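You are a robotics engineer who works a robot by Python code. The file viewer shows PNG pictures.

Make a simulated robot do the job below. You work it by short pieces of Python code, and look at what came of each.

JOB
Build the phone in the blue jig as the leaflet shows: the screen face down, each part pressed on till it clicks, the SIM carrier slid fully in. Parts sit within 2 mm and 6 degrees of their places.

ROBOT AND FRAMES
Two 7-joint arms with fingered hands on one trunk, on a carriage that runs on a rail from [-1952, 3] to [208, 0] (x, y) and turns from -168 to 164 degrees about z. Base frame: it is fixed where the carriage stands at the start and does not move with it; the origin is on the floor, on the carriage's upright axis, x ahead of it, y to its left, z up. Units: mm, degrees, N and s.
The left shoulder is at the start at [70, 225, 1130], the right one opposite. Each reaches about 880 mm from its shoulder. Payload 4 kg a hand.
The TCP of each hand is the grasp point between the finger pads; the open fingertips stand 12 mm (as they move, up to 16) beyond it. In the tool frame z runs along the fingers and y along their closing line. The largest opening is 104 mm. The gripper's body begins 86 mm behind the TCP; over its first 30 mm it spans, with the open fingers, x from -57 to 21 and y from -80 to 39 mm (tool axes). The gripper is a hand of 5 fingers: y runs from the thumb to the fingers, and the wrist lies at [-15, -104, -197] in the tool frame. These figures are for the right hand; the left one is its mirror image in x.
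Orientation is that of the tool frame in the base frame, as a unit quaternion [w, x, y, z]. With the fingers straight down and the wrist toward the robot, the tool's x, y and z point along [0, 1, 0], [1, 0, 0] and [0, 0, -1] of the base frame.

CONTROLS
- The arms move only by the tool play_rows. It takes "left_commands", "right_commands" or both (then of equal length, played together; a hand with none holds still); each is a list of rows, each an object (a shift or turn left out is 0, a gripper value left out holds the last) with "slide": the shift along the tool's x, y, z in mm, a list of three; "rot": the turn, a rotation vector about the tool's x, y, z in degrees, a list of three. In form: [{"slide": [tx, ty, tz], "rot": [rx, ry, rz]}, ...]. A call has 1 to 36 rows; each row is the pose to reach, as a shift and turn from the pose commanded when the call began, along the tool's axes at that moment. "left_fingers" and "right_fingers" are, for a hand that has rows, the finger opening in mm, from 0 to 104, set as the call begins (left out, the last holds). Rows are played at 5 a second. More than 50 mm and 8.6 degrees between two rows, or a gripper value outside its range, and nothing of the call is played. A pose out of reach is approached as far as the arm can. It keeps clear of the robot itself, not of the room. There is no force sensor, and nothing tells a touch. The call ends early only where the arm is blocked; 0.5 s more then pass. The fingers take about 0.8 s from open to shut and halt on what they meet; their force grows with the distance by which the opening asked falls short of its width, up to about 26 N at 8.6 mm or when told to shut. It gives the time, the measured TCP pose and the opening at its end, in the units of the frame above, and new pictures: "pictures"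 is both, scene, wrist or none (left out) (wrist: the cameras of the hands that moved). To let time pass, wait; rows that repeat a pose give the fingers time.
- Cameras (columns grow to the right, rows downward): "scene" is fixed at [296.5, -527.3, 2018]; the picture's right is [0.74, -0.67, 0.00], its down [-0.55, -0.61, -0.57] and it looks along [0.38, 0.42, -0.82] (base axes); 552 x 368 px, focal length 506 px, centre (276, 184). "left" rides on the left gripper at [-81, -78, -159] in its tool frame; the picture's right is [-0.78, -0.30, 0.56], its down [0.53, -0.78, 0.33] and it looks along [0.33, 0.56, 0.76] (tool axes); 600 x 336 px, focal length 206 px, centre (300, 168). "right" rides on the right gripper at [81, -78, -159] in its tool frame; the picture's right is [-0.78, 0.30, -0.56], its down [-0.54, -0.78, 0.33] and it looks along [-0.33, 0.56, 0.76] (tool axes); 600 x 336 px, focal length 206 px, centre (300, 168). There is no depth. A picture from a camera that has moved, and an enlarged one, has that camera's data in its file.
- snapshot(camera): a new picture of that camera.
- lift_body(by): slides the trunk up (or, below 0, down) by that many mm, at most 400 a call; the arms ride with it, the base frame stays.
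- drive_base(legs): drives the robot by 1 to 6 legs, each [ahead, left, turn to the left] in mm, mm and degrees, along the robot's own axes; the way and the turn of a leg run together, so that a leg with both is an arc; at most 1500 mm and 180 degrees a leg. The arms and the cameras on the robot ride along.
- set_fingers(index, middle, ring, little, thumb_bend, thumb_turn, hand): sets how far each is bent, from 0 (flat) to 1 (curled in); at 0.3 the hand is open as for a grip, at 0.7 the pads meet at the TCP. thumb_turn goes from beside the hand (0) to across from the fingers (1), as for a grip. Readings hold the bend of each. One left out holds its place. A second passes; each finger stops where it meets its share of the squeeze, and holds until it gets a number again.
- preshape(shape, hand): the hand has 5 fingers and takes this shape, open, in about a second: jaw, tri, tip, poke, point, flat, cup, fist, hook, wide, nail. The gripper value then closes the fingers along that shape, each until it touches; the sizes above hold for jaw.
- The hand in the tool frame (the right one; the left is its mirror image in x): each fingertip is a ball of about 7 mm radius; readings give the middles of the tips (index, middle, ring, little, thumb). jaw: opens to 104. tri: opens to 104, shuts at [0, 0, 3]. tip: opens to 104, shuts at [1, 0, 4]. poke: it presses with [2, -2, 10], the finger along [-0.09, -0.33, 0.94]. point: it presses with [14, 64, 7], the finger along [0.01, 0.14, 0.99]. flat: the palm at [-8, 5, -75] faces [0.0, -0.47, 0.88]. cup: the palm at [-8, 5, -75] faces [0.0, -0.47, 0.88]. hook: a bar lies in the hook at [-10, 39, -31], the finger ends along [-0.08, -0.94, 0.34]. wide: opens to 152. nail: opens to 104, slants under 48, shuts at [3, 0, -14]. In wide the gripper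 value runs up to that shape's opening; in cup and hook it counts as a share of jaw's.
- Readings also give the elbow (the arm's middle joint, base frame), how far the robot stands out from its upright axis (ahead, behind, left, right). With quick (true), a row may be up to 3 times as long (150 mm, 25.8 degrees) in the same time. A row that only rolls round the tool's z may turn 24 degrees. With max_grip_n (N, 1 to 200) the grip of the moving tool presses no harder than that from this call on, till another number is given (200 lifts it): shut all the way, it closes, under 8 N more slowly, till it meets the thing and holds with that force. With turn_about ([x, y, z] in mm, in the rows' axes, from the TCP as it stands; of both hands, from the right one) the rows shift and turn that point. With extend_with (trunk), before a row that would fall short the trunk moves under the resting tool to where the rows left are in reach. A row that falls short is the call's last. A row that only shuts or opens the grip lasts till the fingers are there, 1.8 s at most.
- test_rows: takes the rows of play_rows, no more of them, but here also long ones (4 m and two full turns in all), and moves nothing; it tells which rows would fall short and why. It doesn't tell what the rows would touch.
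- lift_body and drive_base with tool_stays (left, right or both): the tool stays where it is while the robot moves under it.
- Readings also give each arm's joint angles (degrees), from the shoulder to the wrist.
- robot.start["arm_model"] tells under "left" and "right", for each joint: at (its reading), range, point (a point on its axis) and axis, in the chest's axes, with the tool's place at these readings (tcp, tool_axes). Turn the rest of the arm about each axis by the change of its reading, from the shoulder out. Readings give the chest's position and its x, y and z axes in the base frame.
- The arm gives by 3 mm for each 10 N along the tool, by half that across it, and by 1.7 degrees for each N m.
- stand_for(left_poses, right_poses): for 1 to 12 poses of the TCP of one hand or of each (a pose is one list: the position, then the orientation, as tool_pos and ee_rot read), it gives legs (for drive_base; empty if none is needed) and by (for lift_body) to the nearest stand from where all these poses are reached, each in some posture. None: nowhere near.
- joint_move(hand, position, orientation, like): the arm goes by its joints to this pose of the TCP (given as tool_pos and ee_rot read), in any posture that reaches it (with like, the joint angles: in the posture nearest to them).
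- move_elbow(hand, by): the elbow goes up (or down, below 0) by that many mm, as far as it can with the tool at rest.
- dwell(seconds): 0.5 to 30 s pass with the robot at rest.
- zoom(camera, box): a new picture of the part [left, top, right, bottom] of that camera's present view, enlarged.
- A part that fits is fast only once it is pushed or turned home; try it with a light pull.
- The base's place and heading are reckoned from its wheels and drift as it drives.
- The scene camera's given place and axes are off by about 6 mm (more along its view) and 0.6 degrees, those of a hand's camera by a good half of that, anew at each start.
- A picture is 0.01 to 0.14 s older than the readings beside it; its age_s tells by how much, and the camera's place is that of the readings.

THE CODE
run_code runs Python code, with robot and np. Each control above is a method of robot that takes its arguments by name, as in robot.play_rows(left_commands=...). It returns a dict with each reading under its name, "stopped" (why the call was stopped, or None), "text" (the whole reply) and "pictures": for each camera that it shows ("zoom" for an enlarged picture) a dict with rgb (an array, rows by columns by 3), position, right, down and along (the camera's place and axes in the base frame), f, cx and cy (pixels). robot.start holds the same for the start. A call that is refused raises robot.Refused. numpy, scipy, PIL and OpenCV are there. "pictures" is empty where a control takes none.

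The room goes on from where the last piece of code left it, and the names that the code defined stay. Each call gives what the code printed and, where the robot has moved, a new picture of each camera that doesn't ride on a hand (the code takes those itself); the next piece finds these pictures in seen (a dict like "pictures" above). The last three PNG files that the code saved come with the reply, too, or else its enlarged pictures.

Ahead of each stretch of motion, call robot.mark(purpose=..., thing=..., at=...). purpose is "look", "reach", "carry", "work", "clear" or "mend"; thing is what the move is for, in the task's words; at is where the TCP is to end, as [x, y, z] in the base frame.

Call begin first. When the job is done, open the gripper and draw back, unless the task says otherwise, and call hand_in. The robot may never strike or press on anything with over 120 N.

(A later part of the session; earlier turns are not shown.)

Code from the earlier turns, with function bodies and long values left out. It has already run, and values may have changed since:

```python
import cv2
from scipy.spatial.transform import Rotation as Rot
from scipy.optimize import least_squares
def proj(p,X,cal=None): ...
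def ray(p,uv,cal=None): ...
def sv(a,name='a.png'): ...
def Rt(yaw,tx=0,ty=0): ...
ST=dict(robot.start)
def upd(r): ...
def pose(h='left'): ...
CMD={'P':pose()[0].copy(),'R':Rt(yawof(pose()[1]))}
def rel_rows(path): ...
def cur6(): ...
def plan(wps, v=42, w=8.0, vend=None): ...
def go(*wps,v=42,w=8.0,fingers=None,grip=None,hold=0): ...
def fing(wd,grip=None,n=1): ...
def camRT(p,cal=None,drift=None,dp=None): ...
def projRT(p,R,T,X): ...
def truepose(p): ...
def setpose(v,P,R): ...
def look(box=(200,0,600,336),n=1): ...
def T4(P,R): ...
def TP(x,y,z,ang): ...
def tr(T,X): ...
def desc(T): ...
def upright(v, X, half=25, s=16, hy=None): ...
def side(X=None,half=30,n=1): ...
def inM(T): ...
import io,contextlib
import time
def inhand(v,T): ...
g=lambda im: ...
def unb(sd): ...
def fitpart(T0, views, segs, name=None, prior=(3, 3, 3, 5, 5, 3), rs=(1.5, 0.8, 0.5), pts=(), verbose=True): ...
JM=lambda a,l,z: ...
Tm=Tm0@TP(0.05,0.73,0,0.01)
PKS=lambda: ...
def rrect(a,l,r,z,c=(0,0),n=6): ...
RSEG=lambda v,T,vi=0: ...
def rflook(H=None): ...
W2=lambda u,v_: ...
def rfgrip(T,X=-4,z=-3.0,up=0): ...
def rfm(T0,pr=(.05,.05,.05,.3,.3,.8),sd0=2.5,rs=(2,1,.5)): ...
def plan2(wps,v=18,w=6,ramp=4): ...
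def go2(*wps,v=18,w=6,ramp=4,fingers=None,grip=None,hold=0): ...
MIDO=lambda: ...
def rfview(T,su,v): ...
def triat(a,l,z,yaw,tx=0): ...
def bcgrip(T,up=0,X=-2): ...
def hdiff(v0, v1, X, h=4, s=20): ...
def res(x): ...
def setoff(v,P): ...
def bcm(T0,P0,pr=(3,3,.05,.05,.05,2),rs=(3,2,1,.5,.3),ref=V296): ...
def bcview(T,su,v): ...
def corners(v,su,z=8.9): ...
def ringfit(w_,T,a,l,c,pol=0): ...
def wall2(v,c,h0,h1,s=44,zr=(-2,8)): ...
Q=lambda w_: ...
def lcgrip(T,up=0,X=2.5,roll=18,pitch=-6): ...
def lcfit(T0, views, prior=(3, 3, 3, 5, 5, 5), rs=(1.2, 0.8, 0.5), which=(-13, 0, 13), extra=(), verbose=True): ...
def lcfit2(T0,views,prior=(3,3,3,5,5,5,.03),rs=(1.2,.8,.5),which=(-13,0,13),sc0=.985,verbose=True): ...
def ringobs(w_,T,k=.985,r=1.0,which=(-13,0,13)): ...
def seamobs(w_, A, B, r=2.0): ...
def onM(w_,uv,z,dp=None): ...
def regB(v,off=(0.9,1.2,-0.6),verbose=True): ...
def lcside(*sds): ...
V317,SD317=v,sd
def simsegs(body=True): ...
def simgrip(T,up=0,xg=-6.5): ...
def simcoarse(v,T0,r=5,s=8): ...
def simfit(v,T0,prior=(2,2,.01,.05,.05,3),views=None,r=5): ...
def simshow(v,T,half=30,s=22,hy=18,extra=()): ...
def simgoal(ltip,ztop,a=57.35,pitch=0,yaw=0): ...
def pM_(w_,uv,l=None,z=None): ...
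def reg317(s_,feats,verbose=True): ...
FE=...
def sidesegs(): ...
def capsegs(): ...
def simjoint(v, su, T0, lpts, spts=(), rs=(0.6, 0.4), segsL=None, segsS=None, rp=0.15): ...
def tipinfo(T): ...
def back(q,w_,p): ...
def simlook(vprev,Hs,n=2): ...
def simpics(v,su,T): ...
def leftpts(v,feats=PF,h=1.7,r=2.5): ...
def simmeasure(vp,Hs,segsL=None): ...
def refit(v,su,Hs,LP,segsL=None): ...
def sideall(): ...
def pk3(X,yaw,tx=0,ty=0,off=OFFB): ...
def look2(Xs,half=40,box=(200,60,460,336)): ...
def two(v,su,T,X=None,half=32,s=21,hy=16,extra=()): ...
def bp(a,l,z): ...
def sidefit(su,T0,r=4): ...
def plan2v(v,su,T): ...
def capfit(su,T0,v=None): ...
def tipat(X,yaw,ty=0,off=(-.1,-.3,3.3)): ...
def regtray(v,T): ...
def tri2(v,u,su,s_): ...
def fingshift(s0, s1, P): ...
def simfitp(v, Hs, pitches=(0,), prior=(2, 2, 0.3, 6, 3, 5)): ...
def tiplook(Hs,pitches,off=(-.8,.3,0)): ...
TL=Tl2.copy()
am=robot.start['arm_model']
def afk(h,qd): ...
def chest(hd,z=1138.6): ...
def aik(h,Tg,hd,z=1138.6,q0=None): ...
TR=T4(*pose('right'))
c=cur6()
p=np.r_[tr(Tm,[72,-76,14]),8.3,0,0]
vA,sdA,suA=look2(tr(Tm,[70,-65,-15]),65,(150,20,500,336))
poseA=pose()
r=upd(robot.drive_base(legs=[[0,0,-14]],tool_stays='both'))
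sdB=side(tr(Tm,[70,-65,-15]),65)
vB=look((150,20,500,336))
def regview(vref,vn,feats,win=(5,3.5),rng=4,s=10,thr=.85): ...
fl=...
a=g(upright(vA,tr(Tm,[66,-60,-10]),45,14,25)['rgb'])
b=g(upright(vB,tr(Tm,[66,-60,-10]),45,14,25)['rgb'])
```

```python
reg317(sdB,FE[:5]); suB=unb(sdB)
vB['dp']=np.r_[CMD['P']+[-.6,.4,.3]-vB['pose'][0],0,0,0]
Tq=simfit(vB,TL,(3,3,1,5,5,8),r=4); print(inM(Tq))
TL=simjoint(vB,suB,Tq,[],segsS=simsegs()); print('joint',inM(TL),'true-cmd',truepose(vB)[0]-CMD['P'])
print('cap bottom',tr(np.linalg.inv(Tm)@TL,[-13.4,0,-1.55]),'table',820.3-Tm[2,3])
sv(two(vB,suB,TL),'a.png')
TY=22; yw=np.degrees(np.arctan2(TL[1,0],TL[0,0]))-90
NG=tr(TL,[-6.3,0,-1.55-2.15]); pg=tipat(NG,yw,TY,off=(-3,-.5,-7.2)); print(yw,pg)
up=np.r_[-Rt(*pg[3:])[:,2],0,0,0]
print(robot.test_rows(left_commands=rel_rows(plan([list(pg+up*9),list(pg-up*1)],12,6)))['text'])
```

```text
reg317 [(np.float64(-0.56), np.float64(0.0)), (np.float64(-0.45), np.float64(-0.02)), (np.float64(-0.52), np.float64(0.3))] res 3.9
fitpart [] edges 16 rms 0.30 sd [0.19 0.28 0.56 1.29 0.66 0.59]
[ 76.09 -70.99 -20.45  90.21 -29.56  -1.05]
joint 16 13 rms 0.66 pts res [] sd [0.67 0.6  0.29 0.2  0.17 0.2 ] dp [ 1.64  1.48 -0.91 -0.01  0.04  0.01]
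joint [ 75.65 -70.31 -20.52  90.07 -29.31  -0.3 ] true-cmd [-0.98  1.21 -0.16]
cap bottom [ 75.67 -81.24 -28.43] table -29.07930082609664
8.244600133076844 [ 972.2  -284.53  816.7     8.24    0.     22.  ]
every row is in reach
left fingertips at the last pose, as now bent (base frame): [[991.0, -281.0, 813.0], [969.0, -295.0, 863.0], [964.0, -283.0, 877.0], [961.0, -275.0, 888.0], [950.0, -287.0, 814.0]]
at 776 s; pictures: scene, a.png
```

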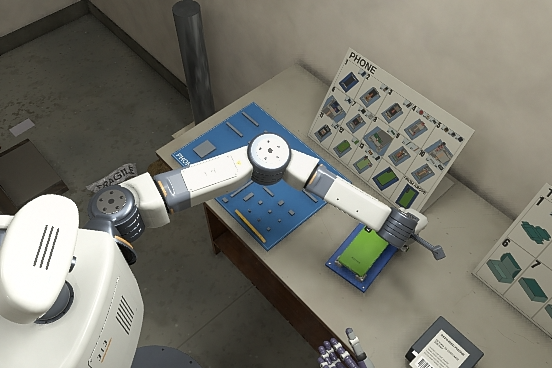

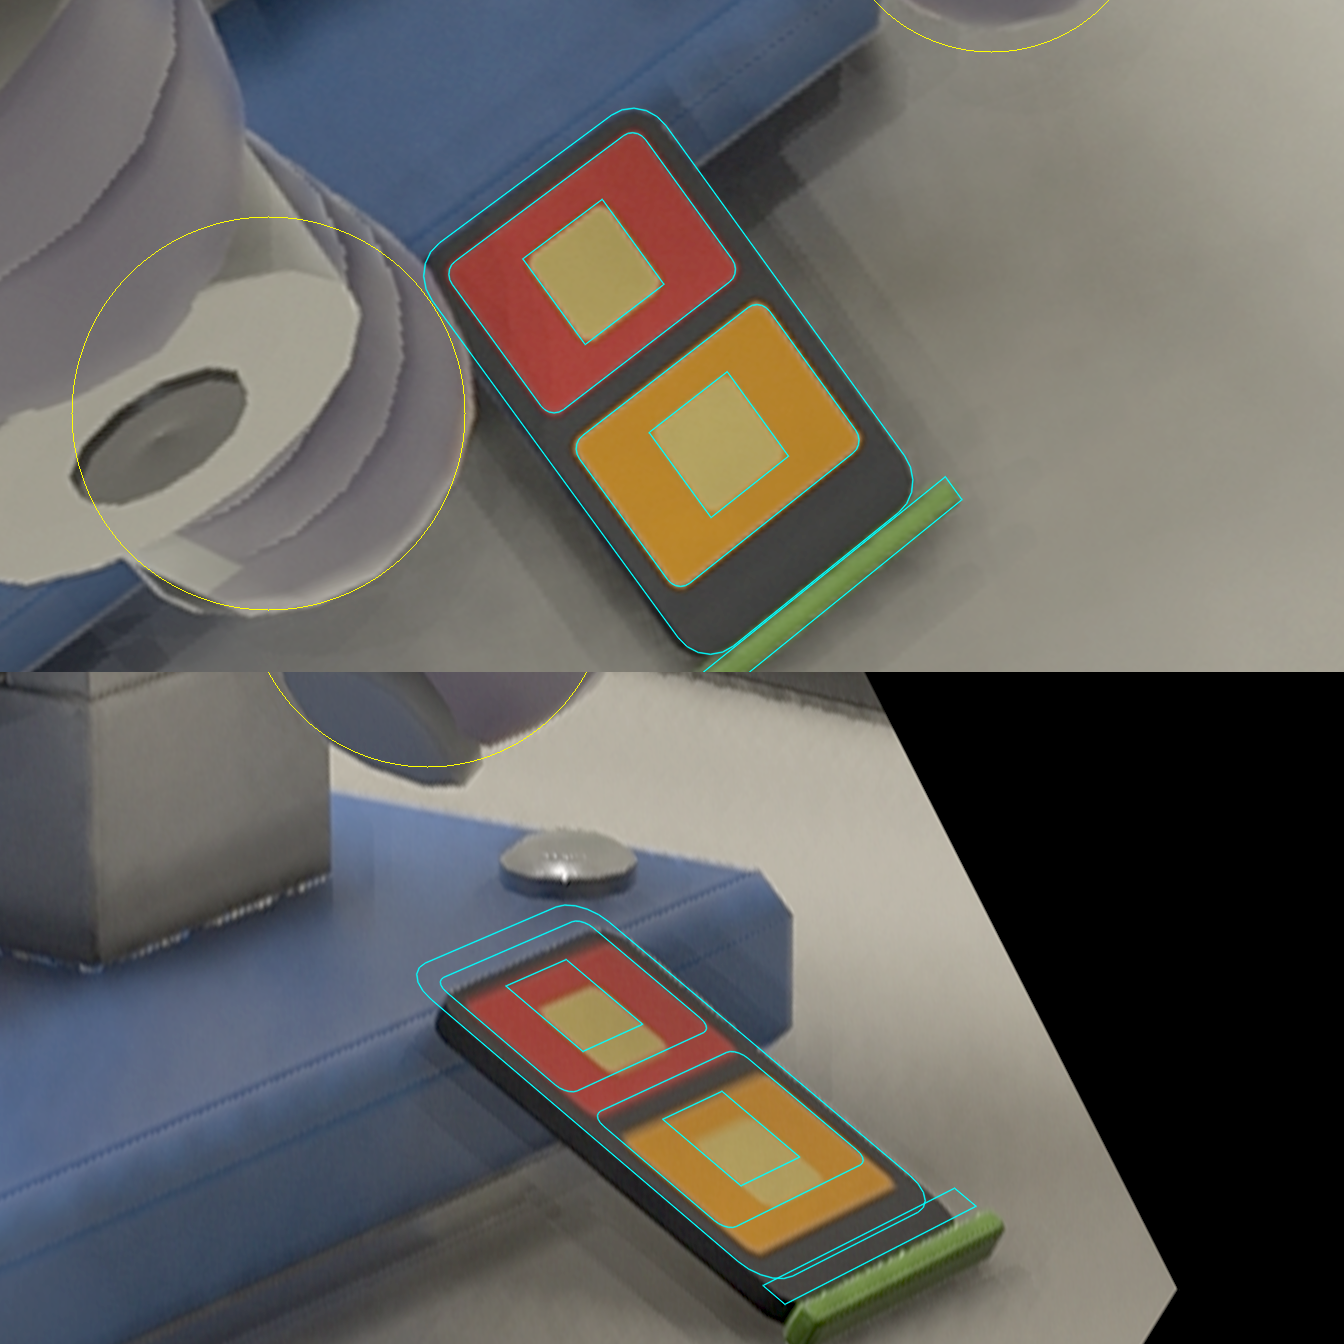

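```python
FE2=list(FE)+[tr(Tm,x) for x in ([48,-38.6,3],[65.7,-38.6,3],[66,-42.3,-2.5],[-83,38,7],[-83,-38,5],[-100,-60,-20],[-20,-38.6,3])]
def regS(s_,ref,feats=FE2,rng=4,pr=(1.5,.3),verbose=True,d0=None):
    s_['dp']=(ref['dp'] if d0 is None else d0).copy()
    for it in range(2):
        ob=[o for o in regview(ref,s_,feats,(4,2.5),rng if it==0 else 2,12,.9) if o is not None]
        Xs=np.array([o[0] for o in ob]); U=np.array([o[1] for o in ob]); dd=s_['dp'].copy(); db=(ref['dp'] if d0 is None else d0)
        s=least_squares(lambda d:np.r_[((projRT(s_,*camRT(s_,dp=d),Xs)-U)/.3).ravel(),(d-db)/np.repeat(pr,3)],dd,loss='cauchy'); s_['dp']=s.x
    if verbose: print('regS',len(ob),'res px',(np.abs(s.fun[:-6]).reshape(-1,2).max(1)*.3).round(1),'dp',s.x)
regS(sdA,SD317); regS(sdB,SD317); dB=sdB['dp'].copy()
regS(sdB,sdA,FE2+[tr(TL,[-12.7,0,0]),tr(TL,[6,0,0])],d0=dB)
SDN=sdB; suB=unb(sdB)
o=[]
for s_ in (SD317,sdA,sdB): o.append(g(upright(unb(s_),tr(Tm,[62,-45,-3]),30,22,11)['rgb']))
sv(np.vstack(o),'b.png')
q=upright(suB,TL[:3,3],20,32,13); im=g(q['rgb']); q['rgb']=im; QS=q
sv(im,'a.png')
```

```text
regS 12 res px [0.1 0.3 0.3 1.2 0.2 9.4 4.3 0.7 0.6 2.3 0.9 0.1] dp [-0.8   0.53  0.13 -0.17 -0.14  0.  ]
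regS 10 res px [0.1 0.2 0.1 0.6 8.6 4.  0.4 0.7 0.3 0.2] dp [-1.6   0.53 -1.32  0.12 -0.21 -0.24]
regS 17 res px [0.  0.3 0.1 0.1 0.7 0.1 0.2 0.1 0.1 0.1 0.1 0.1 0.1 0.2 4.  0.5 0. ] dp [-1.36 -0.1  -0.15 -0.05 -0.18 -0.12]
at 776 s; pictures: b.png, a.png
```

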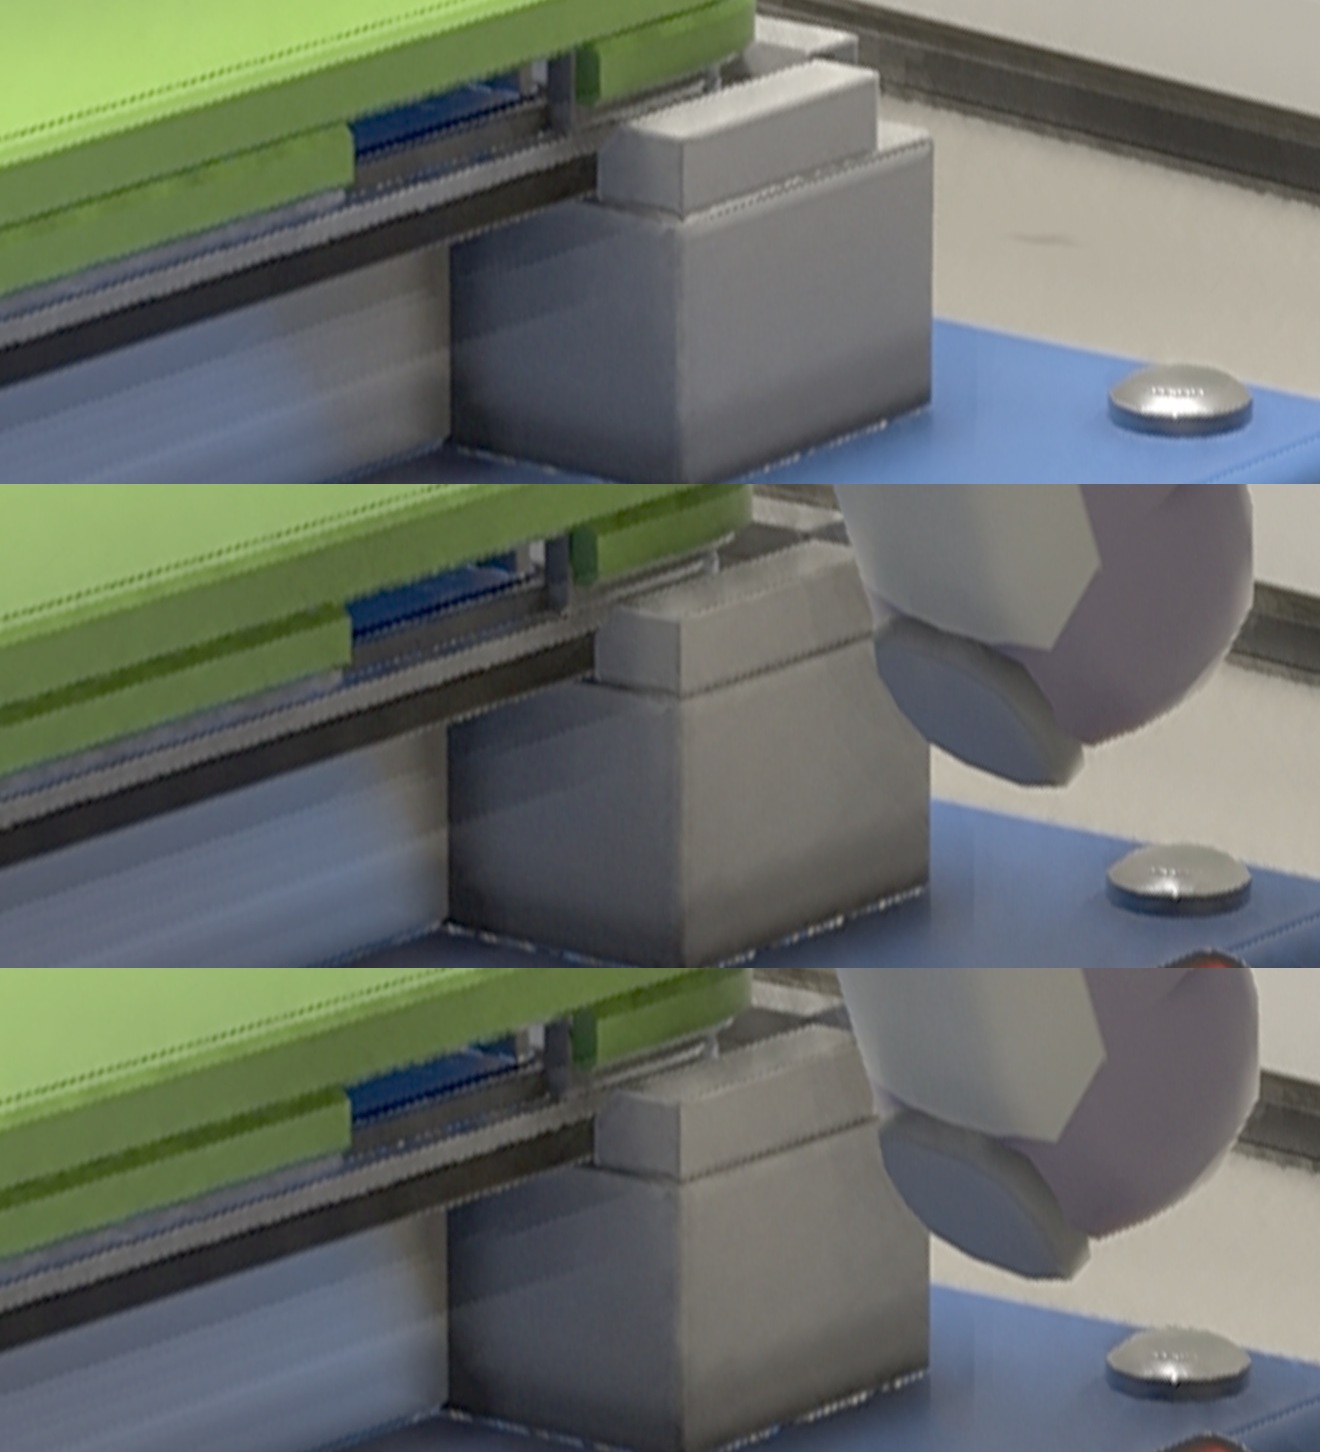

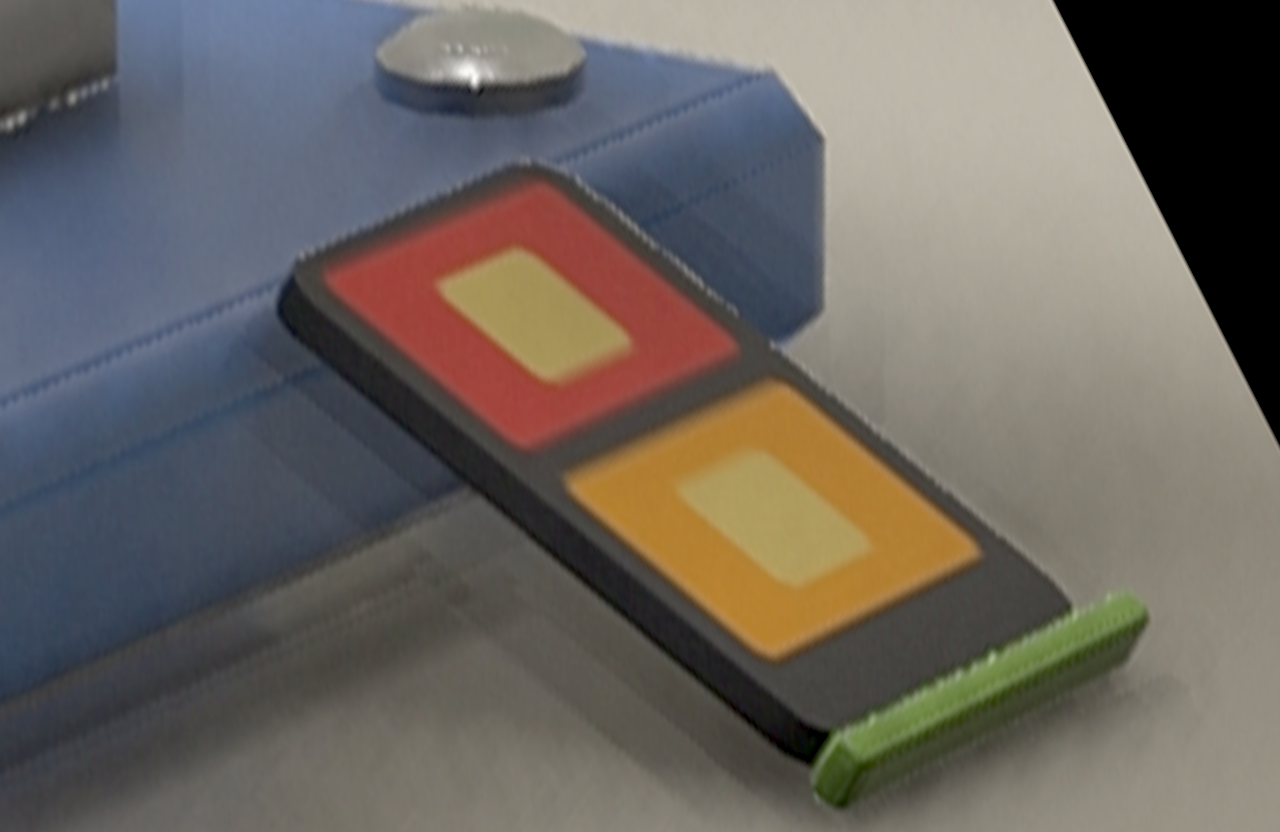

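```python
FN=[tr(Tm,x) for x in ([48,-38.6,3.5],[65.7,-38,3],[66,-42.3,-17.2],[66,-28.5,-17.2],[93,-52,-15.5],[66,-41,-2.5])]
ob=regview(SD317,SDN,FN,(3,2.2),2,16,.7); print([None if o is None else np.round(o[2:],2).tolist() for o in ob])
sp=[(np.array([6.45,0,0]),back(QS,suB,(535,315))),(np.array([-3.9,0,0]),back(QS,suB,(775,517)))]
Tq=simjoint(vB,suB,TL,[],sp,rs=(),segsS=[]); print(inM(Tq))
TL=simjoint(vB,suB,Tq,[],rs=(.25,.2),segsS=simsegs()); print('joint',inM(TL),'true-cmd',truepose(vB)[0]-CMD['P'])
print('cap bottom',tr(np.linalg.inv(Tm)@TL,[-13.4,0,-1.55]),'nose bottom',tr(np.linalg.inv(Tm)@TL,[12,0,-1.55]))
sv(two(vB,suB,TL),'a.png')
```

```text
[[-0.09, -0.11, 0.93], [-0.12, -0.05, 0.81], [-1.15, 0.76, 0.97], [-0.05, -0.02, 0.92], [-0.19, -0.21, 0.82], [-0.09, -0.02, 0.95]]
joint 16 0 rms 0.41 pts res [-0.1  0.1  0.1 -0.1] sd [1.01 0.91 0.44 0.49 0.52 0.43] dp [ 2.49  0.3  -1.34 -0.03  0.04  0.02]
[ 76.5  -71.42 -21.37  90.03 -29.09  -0.92]
joint 16 16 rms 0.36 pts res [] sd [0.52 0.46 0.23 0.14 0.12 0.15] dp [ 1.42 -0.52 -1.23 -0.05  0.06  0.08]
joint [ 75.13 -72.28 -20.82  90.16 -29.25  -0.35] true-cmd [-1.19 -0.79 -0.48]
cap bottom [ 75.17 -83.22 -28.72] nose bottom [ 75.11 -61.06 -16.31]
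at 776 s; pictures: a.png
```

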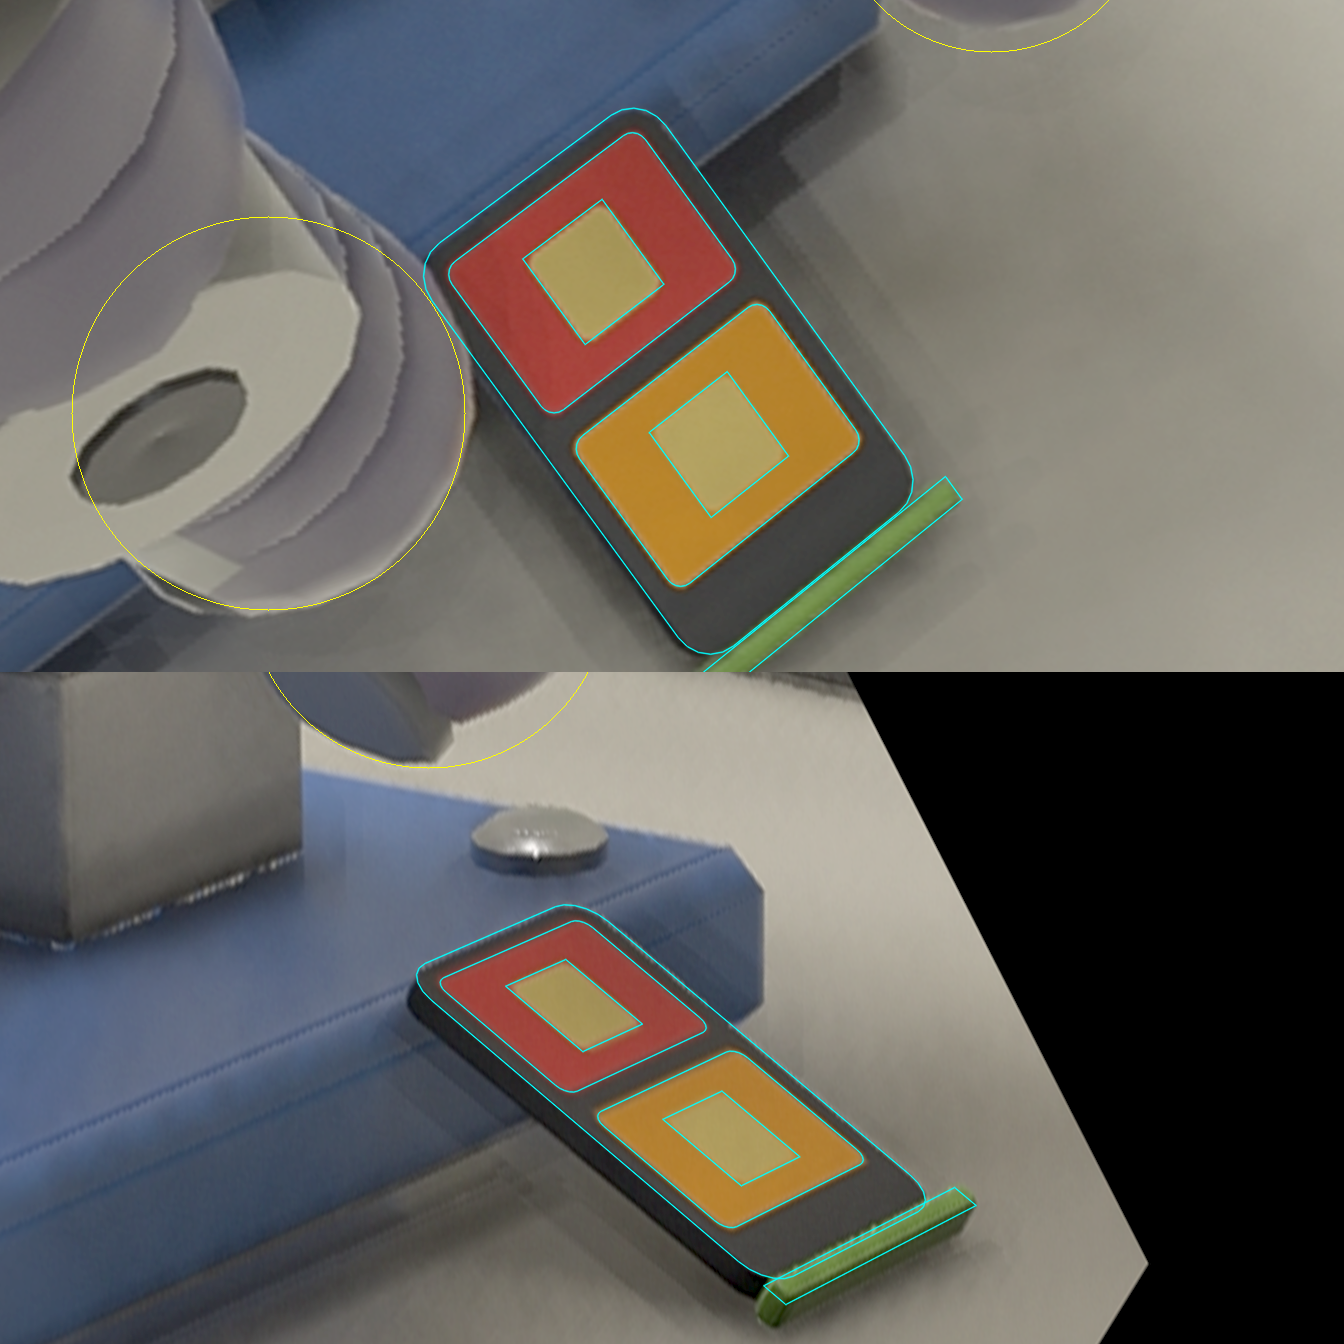

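```python
Cs=camRT(suB)[1]; dr=(TL[:3,3]-Cs); dr/=np.linalg.norm(dr); dz=820.35-tr(TL,[-13.4,0,-1.55])[2]; TL[:3,3]+=dr*dz/dr[2]; print(inM(TL))
def look3(half=50,X=None,box=(200,60,460,336),off=(-.4,.3,-.5),verbose=False):
    time.sleep(1)
    with contextlib.redirect_stdout(io.StringIO()): sd=side(tr(Tm,[68,-60,-10]) if X is None else X,half)
    regS(sd,SDN,list(FE[:5])+FE2[11:]+[FN[4],FN[3]],2,(.3,.05),verbose); v=look(box); setpose(v,*v['raw']); v['dp']=np.r_[CMD['P']+off-v['pose'][0],0,0,0]; return v,sd,unb(sd)
TY=23; yw=np.degrees(np.arctan2(TL[1,0],TL[0,0]))-90
NG=tr(TL,[-6.2,0,-1.55-2.15]); pg=tipat(NG,yw,TY,off=(-3,-.5,-7.2)); up=np.r_[-Rt(*pg[3:])[:,2],0,0,0]
robot.mark(purpose='mend',thing='SIM carrier',at=list(pg[:3]))
upd(robot.preshape(shape='nail',hand='left'))
m=pg+up*24; m[5]=18
go(list(m),list(pg+up*6),v=9,w=5,fingers=20)
v,sd,su=look3(60,verbose=True); regtray(v,TL); V351,SD351=v,sd
P,R=truepose(v); Ti=np.linalg.inv(TL); print('true-cmd',P-CMD['P'],'w',v['w'],v['tips'][[0,4]]); print('nail mid in tray',tr(Ti,P+R@[-3,-.5,-7.2]),'index',tr(Ti,P+R@v['tips'][0]),'thumb',tr(Ti,P+R@v['tips'][4]))
sv(two(v,su,TL),'a.png')
```

```text
[ 75.68 -71.92 -21.04  90.16 -29.25  -0.35]
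t 778.5 at [ 969.7 -286.2  822.1] err [-3.07  2.06  0.25] rot err [-0.03  0.18  0.15] w 18.2
regS 6 res px [0.3 1.3 0.6 0.2 0.1 0.1] dp [-1.42 -0.22 -0.01 -0.03 -0.16 -0.15]
fitpart [] edges 16 rms 0.47 sd [0.02 0.04 0.01 0.05 0.05 0.23]
true-cmd [-2.67  0.9  -0.08] w 18.2 [[ -3.1  14.7 -14.5]
 [ -3.3 -16.  -15.5]]
nail mid in tray [-5.41  1.98  1.89] index [ -4.69 -13.29   9.  ] thumb [-4.81 17.39 10.33]
at 778 s; pictures: scene, a.png
```

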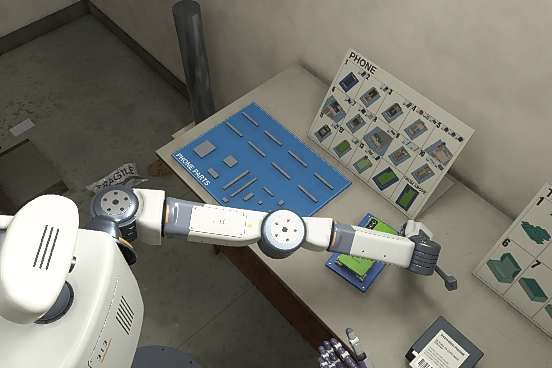

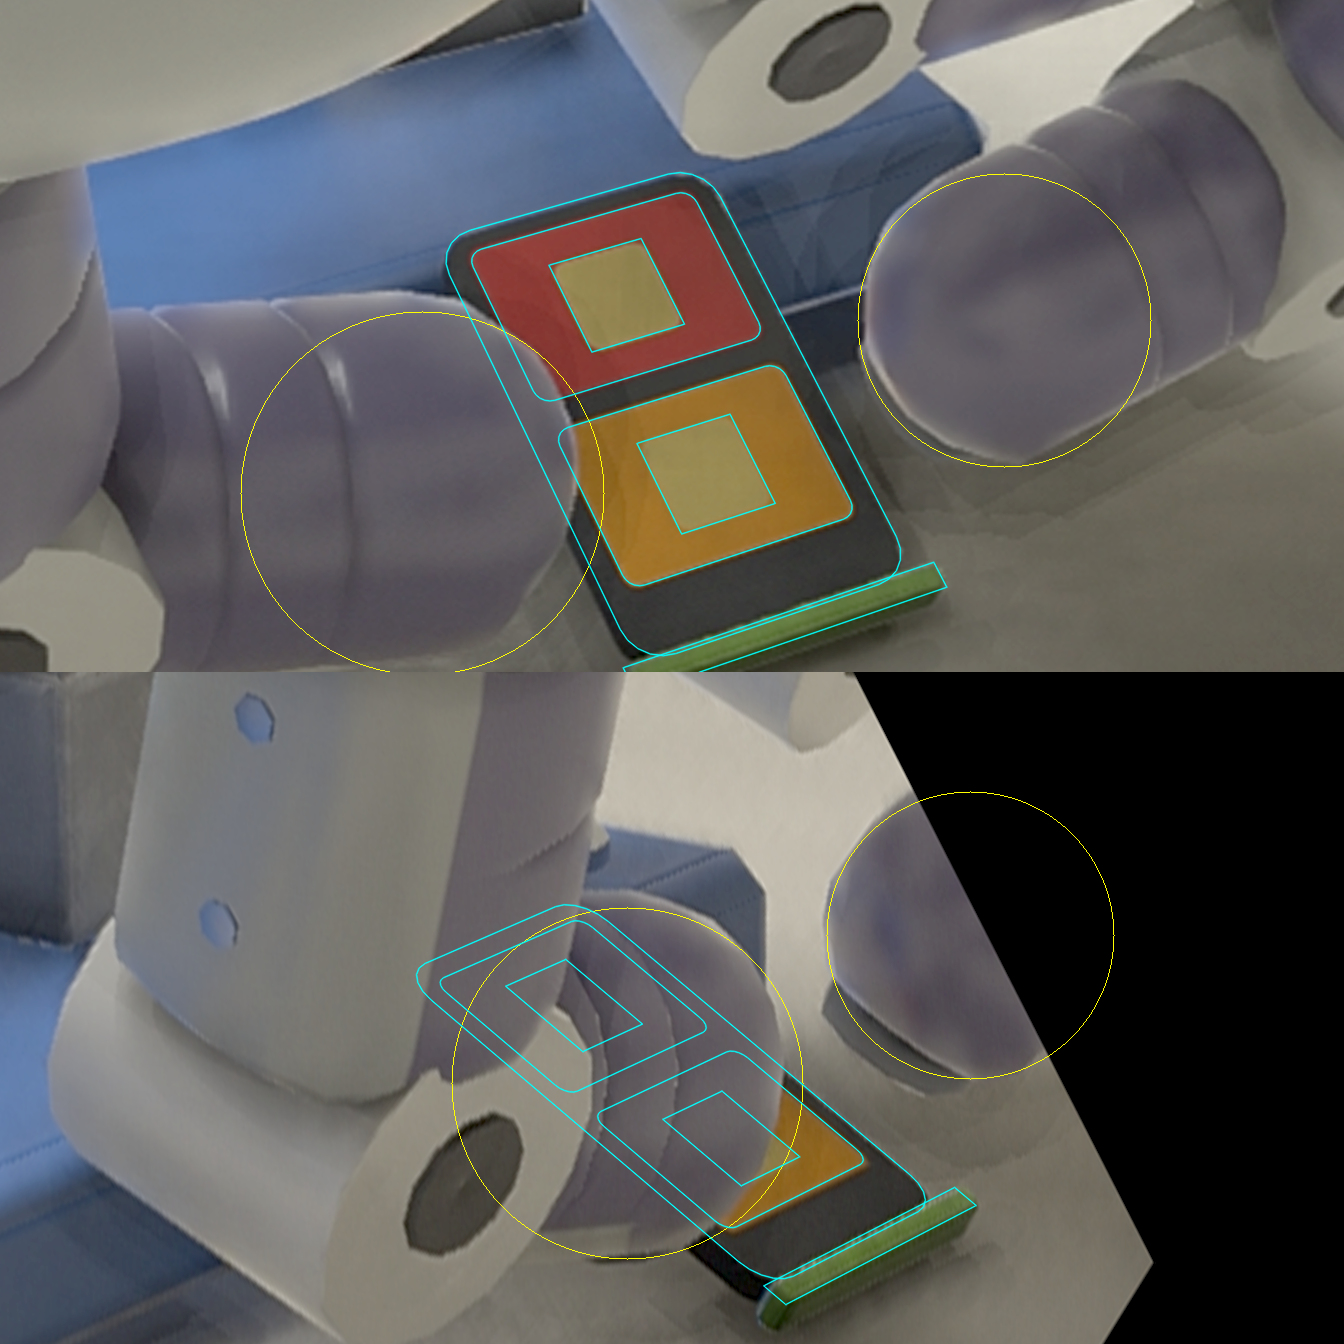

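```python
N0=tr(Ti,P+R@[-3,-.5,-7.2]); d=TL[:3,:3]@(np.array([-6.2,0,-3.9])-N0); d-=np.array([.8,-.3,0]); print(d)
c=cur6(); go(list(c+np.r_[d*[.8,.8,.4],0,0,0]),list(c+np.r_[d,0,0,0]),v=2.5)
v,sd,su=look3(60); regtray(v,TL); V352,SD352=v,sd
P,R=truepose(v); print('true-cmd',P-CMD['P'],'w',v['w'],v['tips'][[0,4]]); print('nail mid in tray',tr(Ti,P+R@[-3,-.5,-7.2]),'index',tr(Ti,P+R@v['tips'][0]),'thumb',tr(Ti,P+R@v['tips'][4]))
sv(two(v,su,TL,X=tr(TL,[-5,0,2])),'a.png')
```

```text
[ 0.87  2.7  -5.43]
t 779.6 at [ 971.1 -285.4  816.8] err [-2.54  0.16  0.38] rot err [-0.03  0.18  0.15] w 19.2
fitpart [] edges 16 rms 0.31 sd [0.02 0.04 0.01 0.05 0.05 0.24]
true-cmd [-2.56  0.8   0.04] w 19.2 [[ -3.   17.  -12.5]
 [ -2.9 -18.1 -15. ]]
nail mid in tray [-5.89  0.65 -3.94] index [ -5.31 -16.9    1.15] thumb [-4.93 18.18  3.98]
at 780 s; pictures: scene, a.png
```

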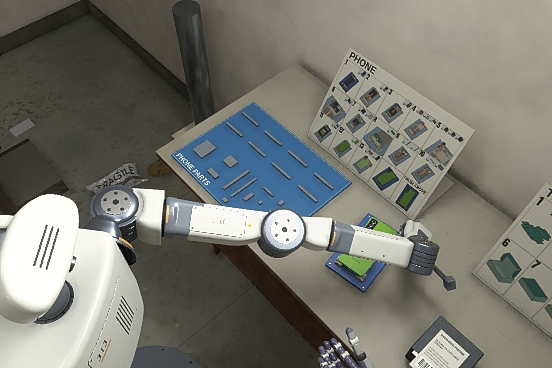

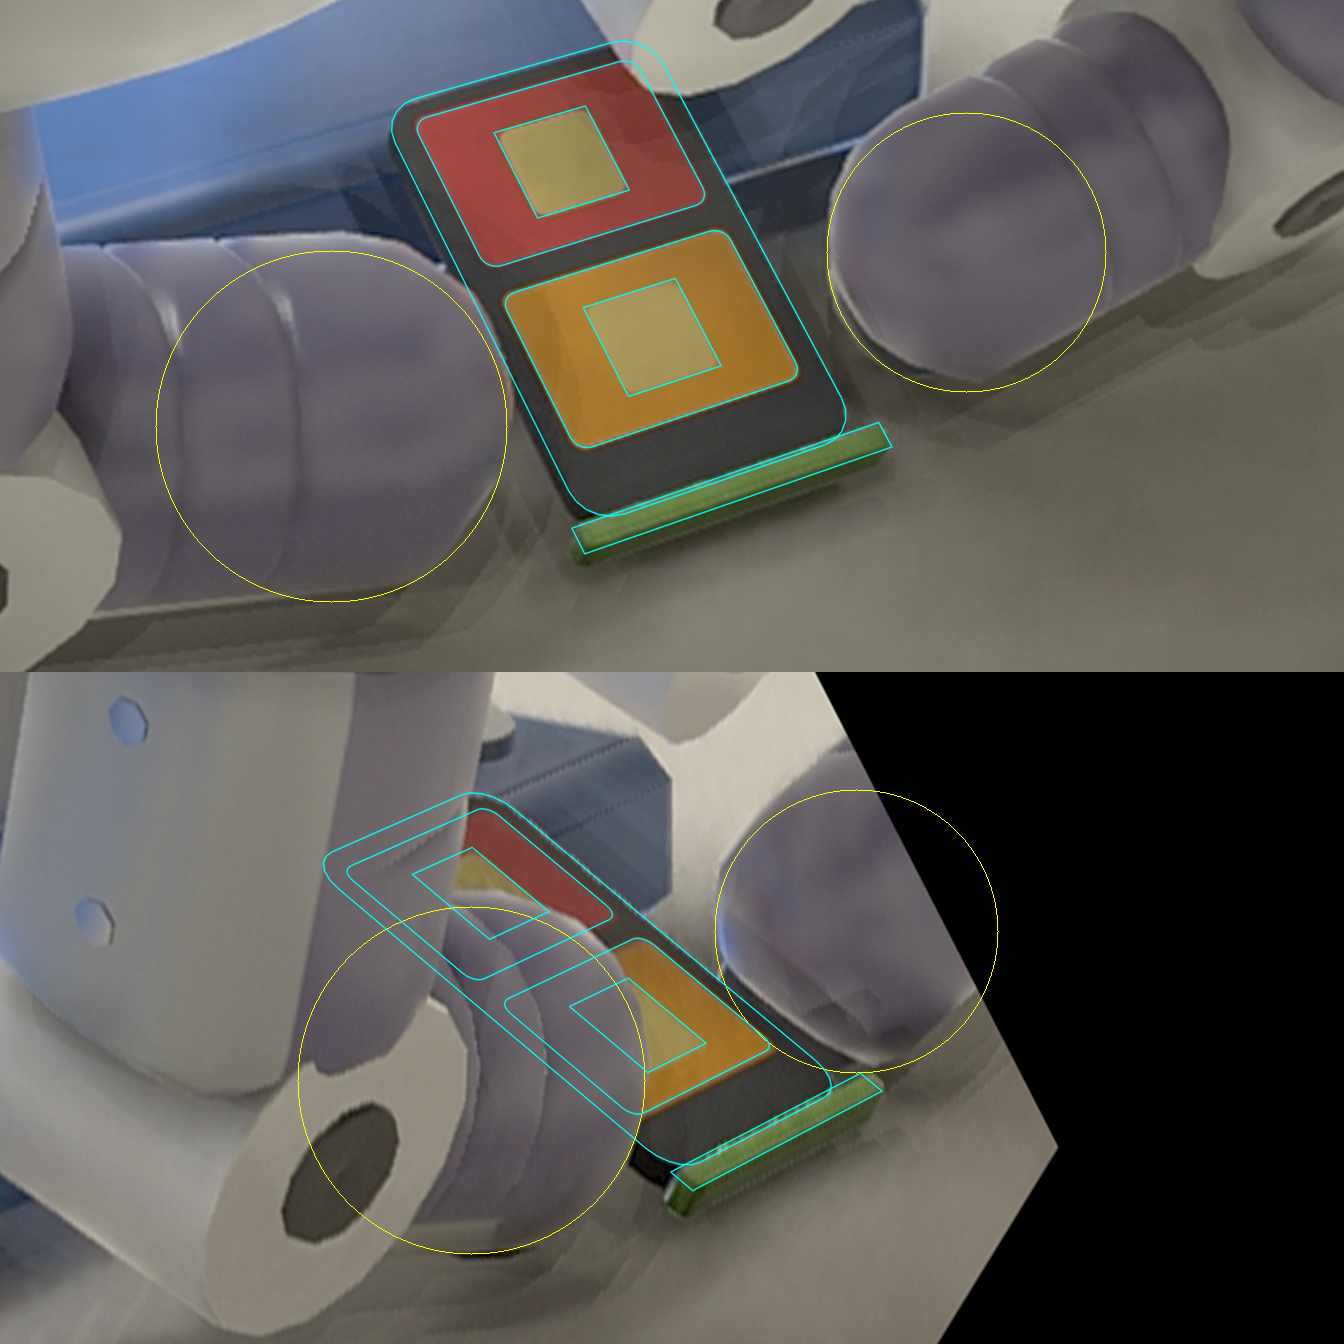

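```python
fing(0,3.5,n=3)
v,sd,su=look3(60,off=(-2.56,.8,0)); V353,SD353=v,sd
T13=simfit(v,TL,(2,2,.5,6,6,5),r=3); H13=inhand(v,T13); print(inM(T13),'H',desc(H13))
P,R=truepose(v); Ti=np.linalg.inv(T13); print('w',v['w'],v['tips'][[0,4]]); print('nail mid in tray',tr(Ti,P+R@[-3,-.5,-7.2]),'index',tr(Ti,P+R@v['tips'][0]),'thumb',tr(Ti,P+R@v['tips'][4]))
sv(two(v,su,T13,X=tr(TL,[-5,0,2]),half=24,s=28,hy=13),'a.png')
```

```text
w 10.3 [[-3.3, 11.1, -13.6], [8.3, -2.5, -53.6], [25.3, -7.3, -60.5], [36.5, -6.8, -66.4], [-1.9, -14.1, -14.6]] [-2.74 -0.14  0.78]
fitpart [] edges 14 rms 0.60 sd [0.2  0.55 0.39 0.62 0.62 0.64]
[ 73.9  -72.53 -20.56  91.73 -28.73   0.55] H [   2.06   -1.65  -12.48   -1.39    5.79 -179.04]
w 10.3 [[ -3.3  11.1 -13.6]
 [ -1.9 -14.1 -14.6]]
nail mid in tray [-5.59 -1.11 -4.72] index [ -5.52 -12.59   1.9 ] thumb [-3.42 12.58  2.27]
at 781 s; pictures: scene, a.png
```

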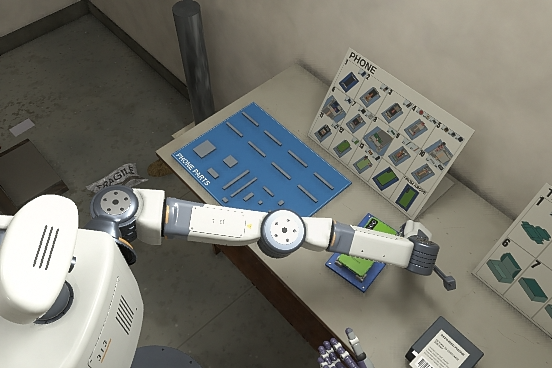

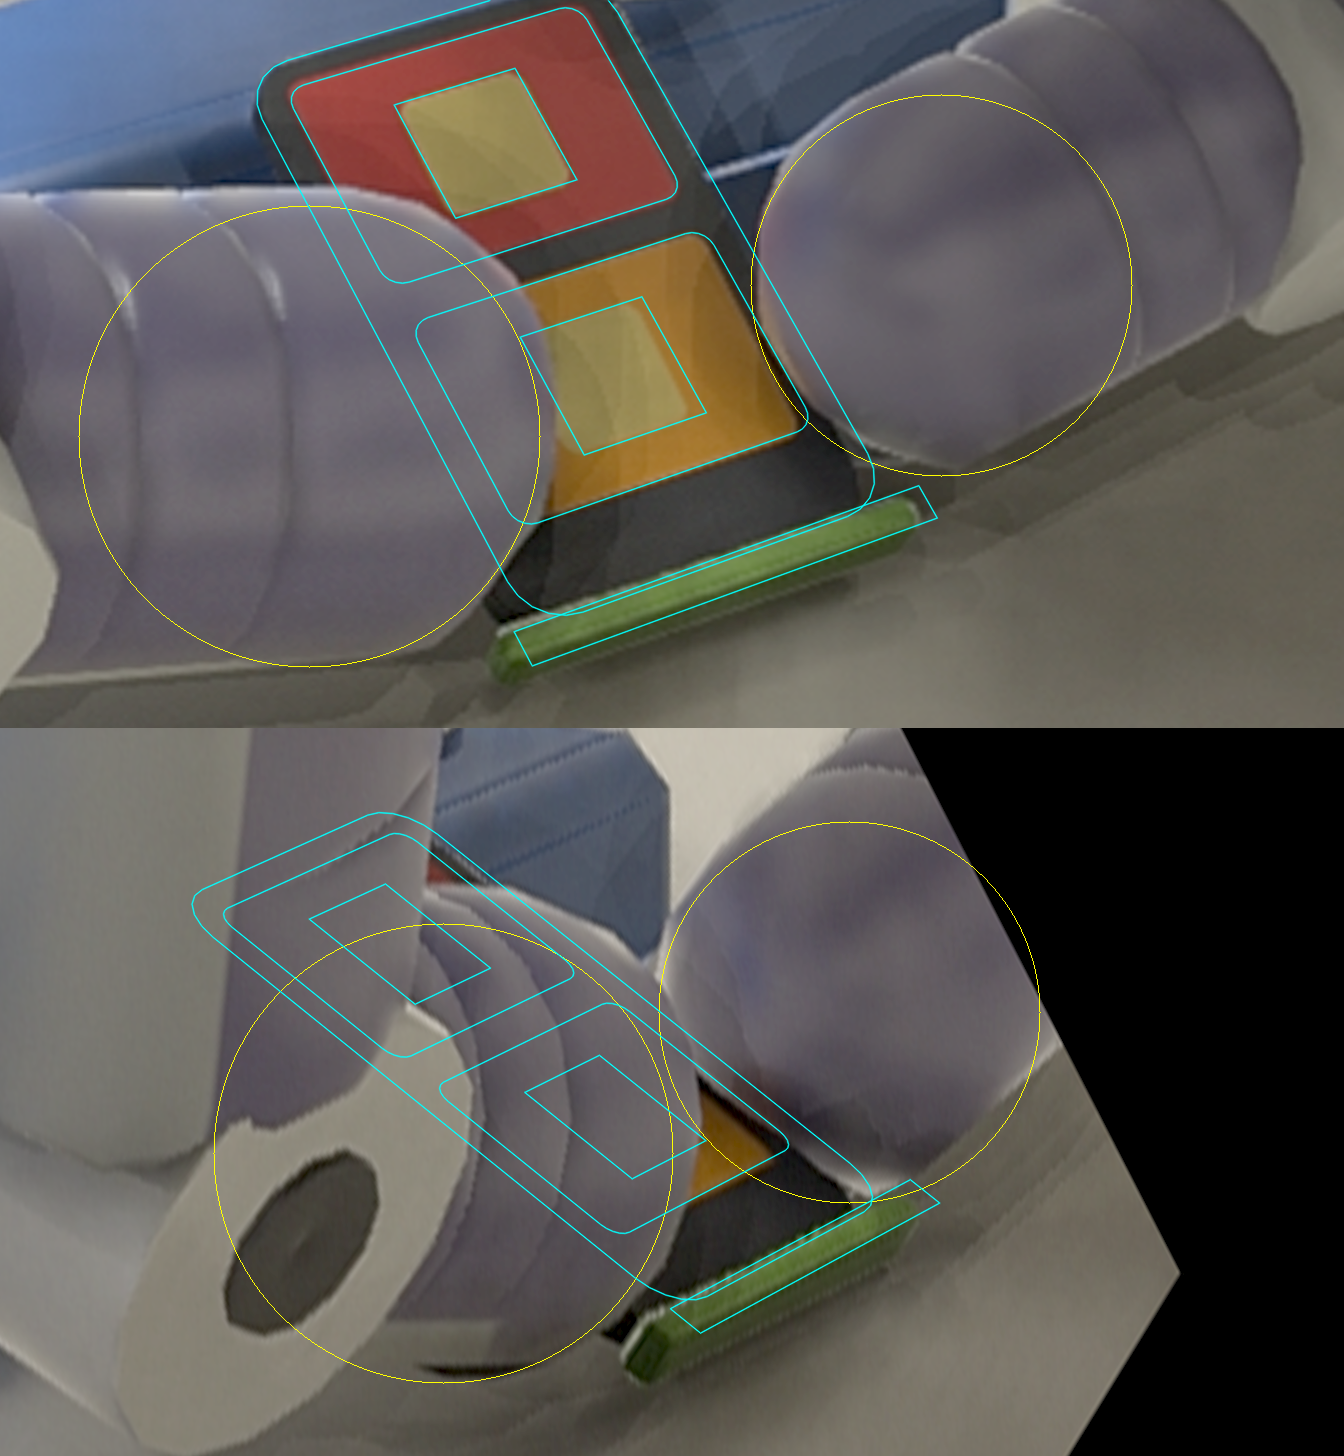

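```python
T13=TL@TP(0,2.1,0,0); T13=fitpart(T13,[v],simsegs(),None,(2,2,.3,3,3,3),(.7,.5,.4,.3)); H13=inhand(v,T13); print(inM(T13),'H',desc(H13))
c=cur6(); robot.mark(purpose='carry',thing='SIM carrier',at=list((c+JM(0,-1,9))[:3]))
go(list(c+JM(0,-.3,3)),list(c+JM(0,-1,9)),v=4)
v,sd,su=look3(60,off=(-2.3,.8,0)); V354,SD354=v,sd
T14=simfitp(v,H13,(0,-5,-10,-18,5)); H14=inhand(v,T14); print(inM(T14),'H',desc(H14))
P,R=truepose(v); Ti=np.linalg.inv(T14); print('w',v['w'],v['tips'][[0,4]]); print('nail mid in tray',tr(Ti,P+R@[-3,-.5,-7.2]),'index',tr(Ti,P+R@v['tips'][0]),'thumb',tr(Ti,P+R@v['tips'][4]))
sv(two(v,su,T14,X=tr(T14,[-3,0,2]),half=24,s=28,hy=13),'a.png')
```

```text
fitpart [] edges 14 rms 0.29 sd [0.14 0.37 0.27 0.52 0.58 0.58]
[ 73.95 -71.83 -21.07  89.42 -29.72  -0.18] H [  2.5   -1.6  -11.73   0.64   6.79 179.33]
t 782.1 at [ 973.  -288.4  826.2] err [-0.8  -1.86  0.78] rot err [-0.12  0.11  0.05] w 9.9
5 fitpart [] edges 14 rms 0.52 sd [0.14 0.37 0.27 0.51 0.57 0.56]
[ 74.4  -72.86 -12.23  89.94 -28.92   1.27] H [   2.45   -1.39  -11.59    0.14    5.93 -178.89]
w 9.9 [[ -3.3  11.1 -13.6]
 [ -1.9 -14.1 -14.6]]
nail mid in tray [-5.87 -0.97 -3.78] index [ -5.48 -12.45   2.84] thumb [-4.05 12.77  3.2 ]
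at 782 s; pictures: scene, a.png
```

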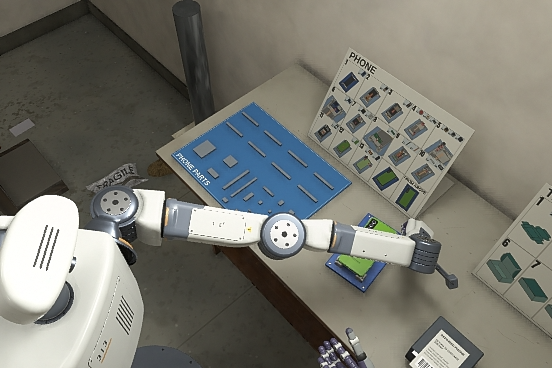

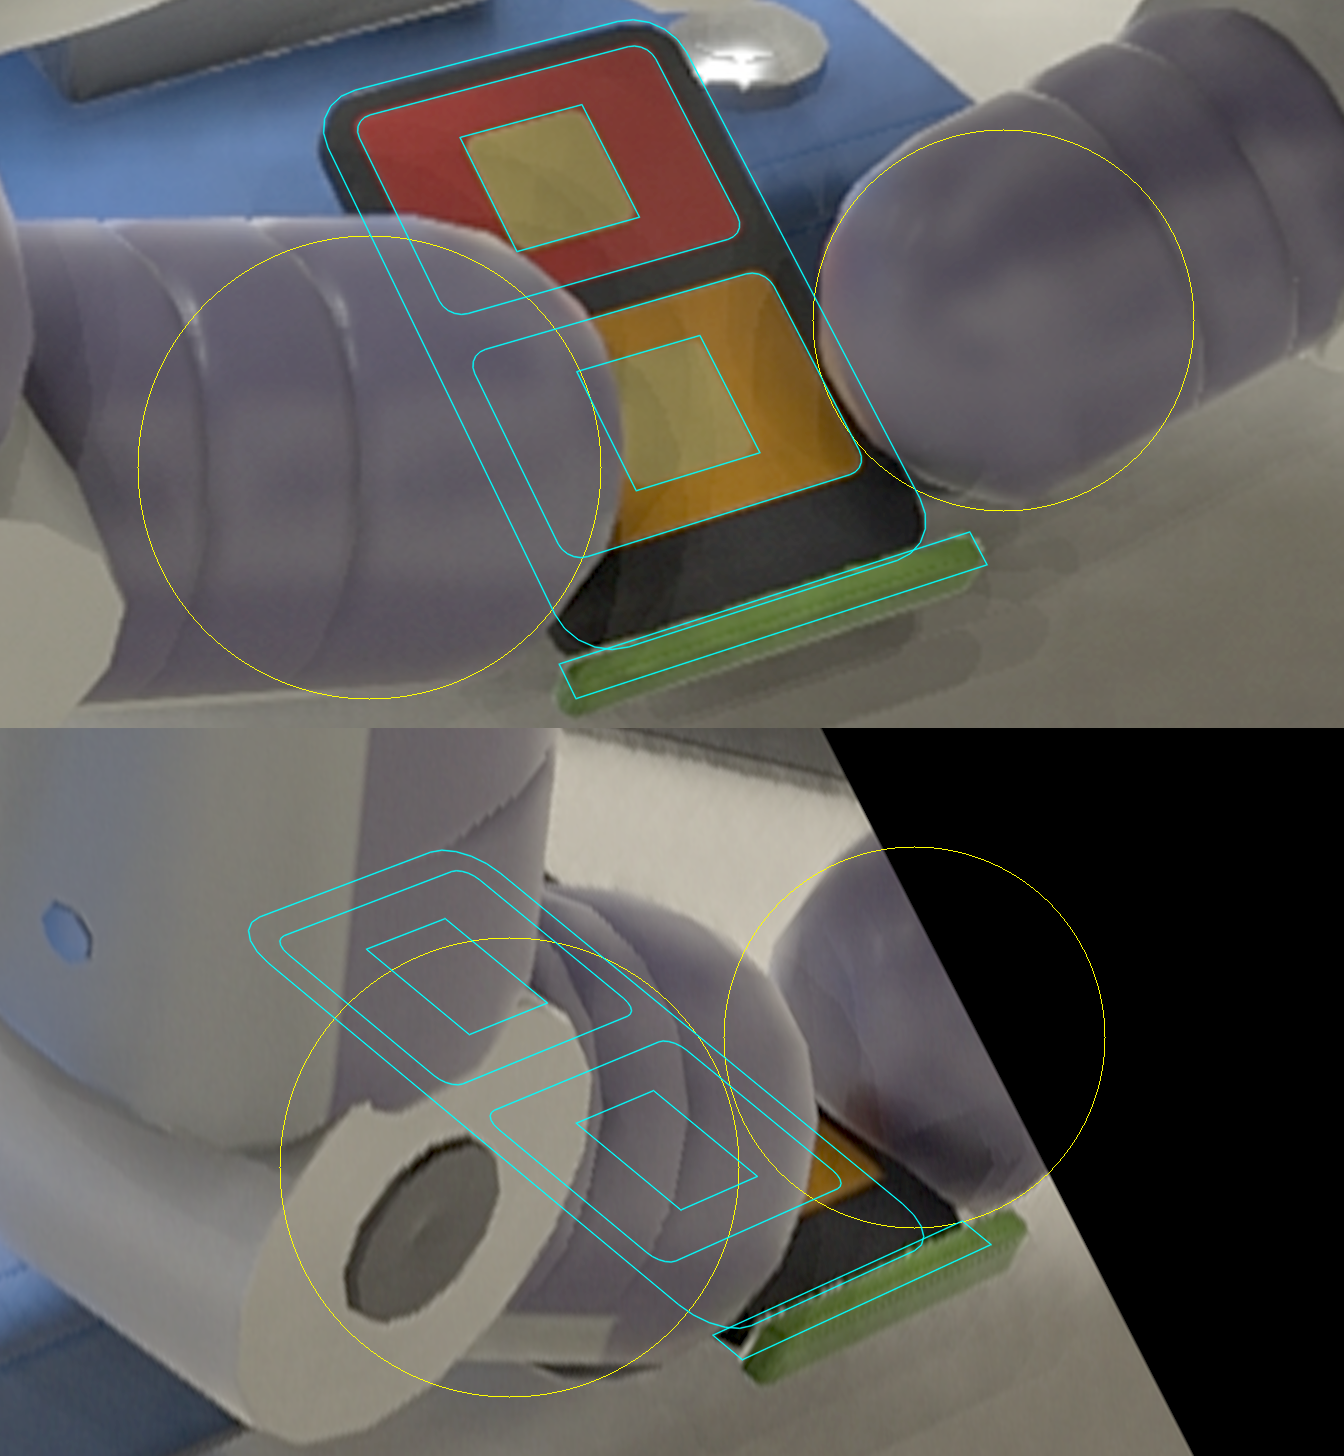

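```python
o=[]
for w_ in (V351,V354):
    print(tr(np.linalg.inv(Tm),camRT(w_)[1]),proj(w_,tr(Tm,[57,-38,2]))/6)
    o.append(g(upright(w_,tr(Tm,[57,-40,-3]),30,22,15)['rgb']))
sv(np.vstack(o),'a.png')
```

```text
[   2.38 -206.41   83.87] [ 60.99 189.59]
[   3.4  -204.95   87.21] [ 65.89 190.3 ]
at 782 s; pictures: a.png
```

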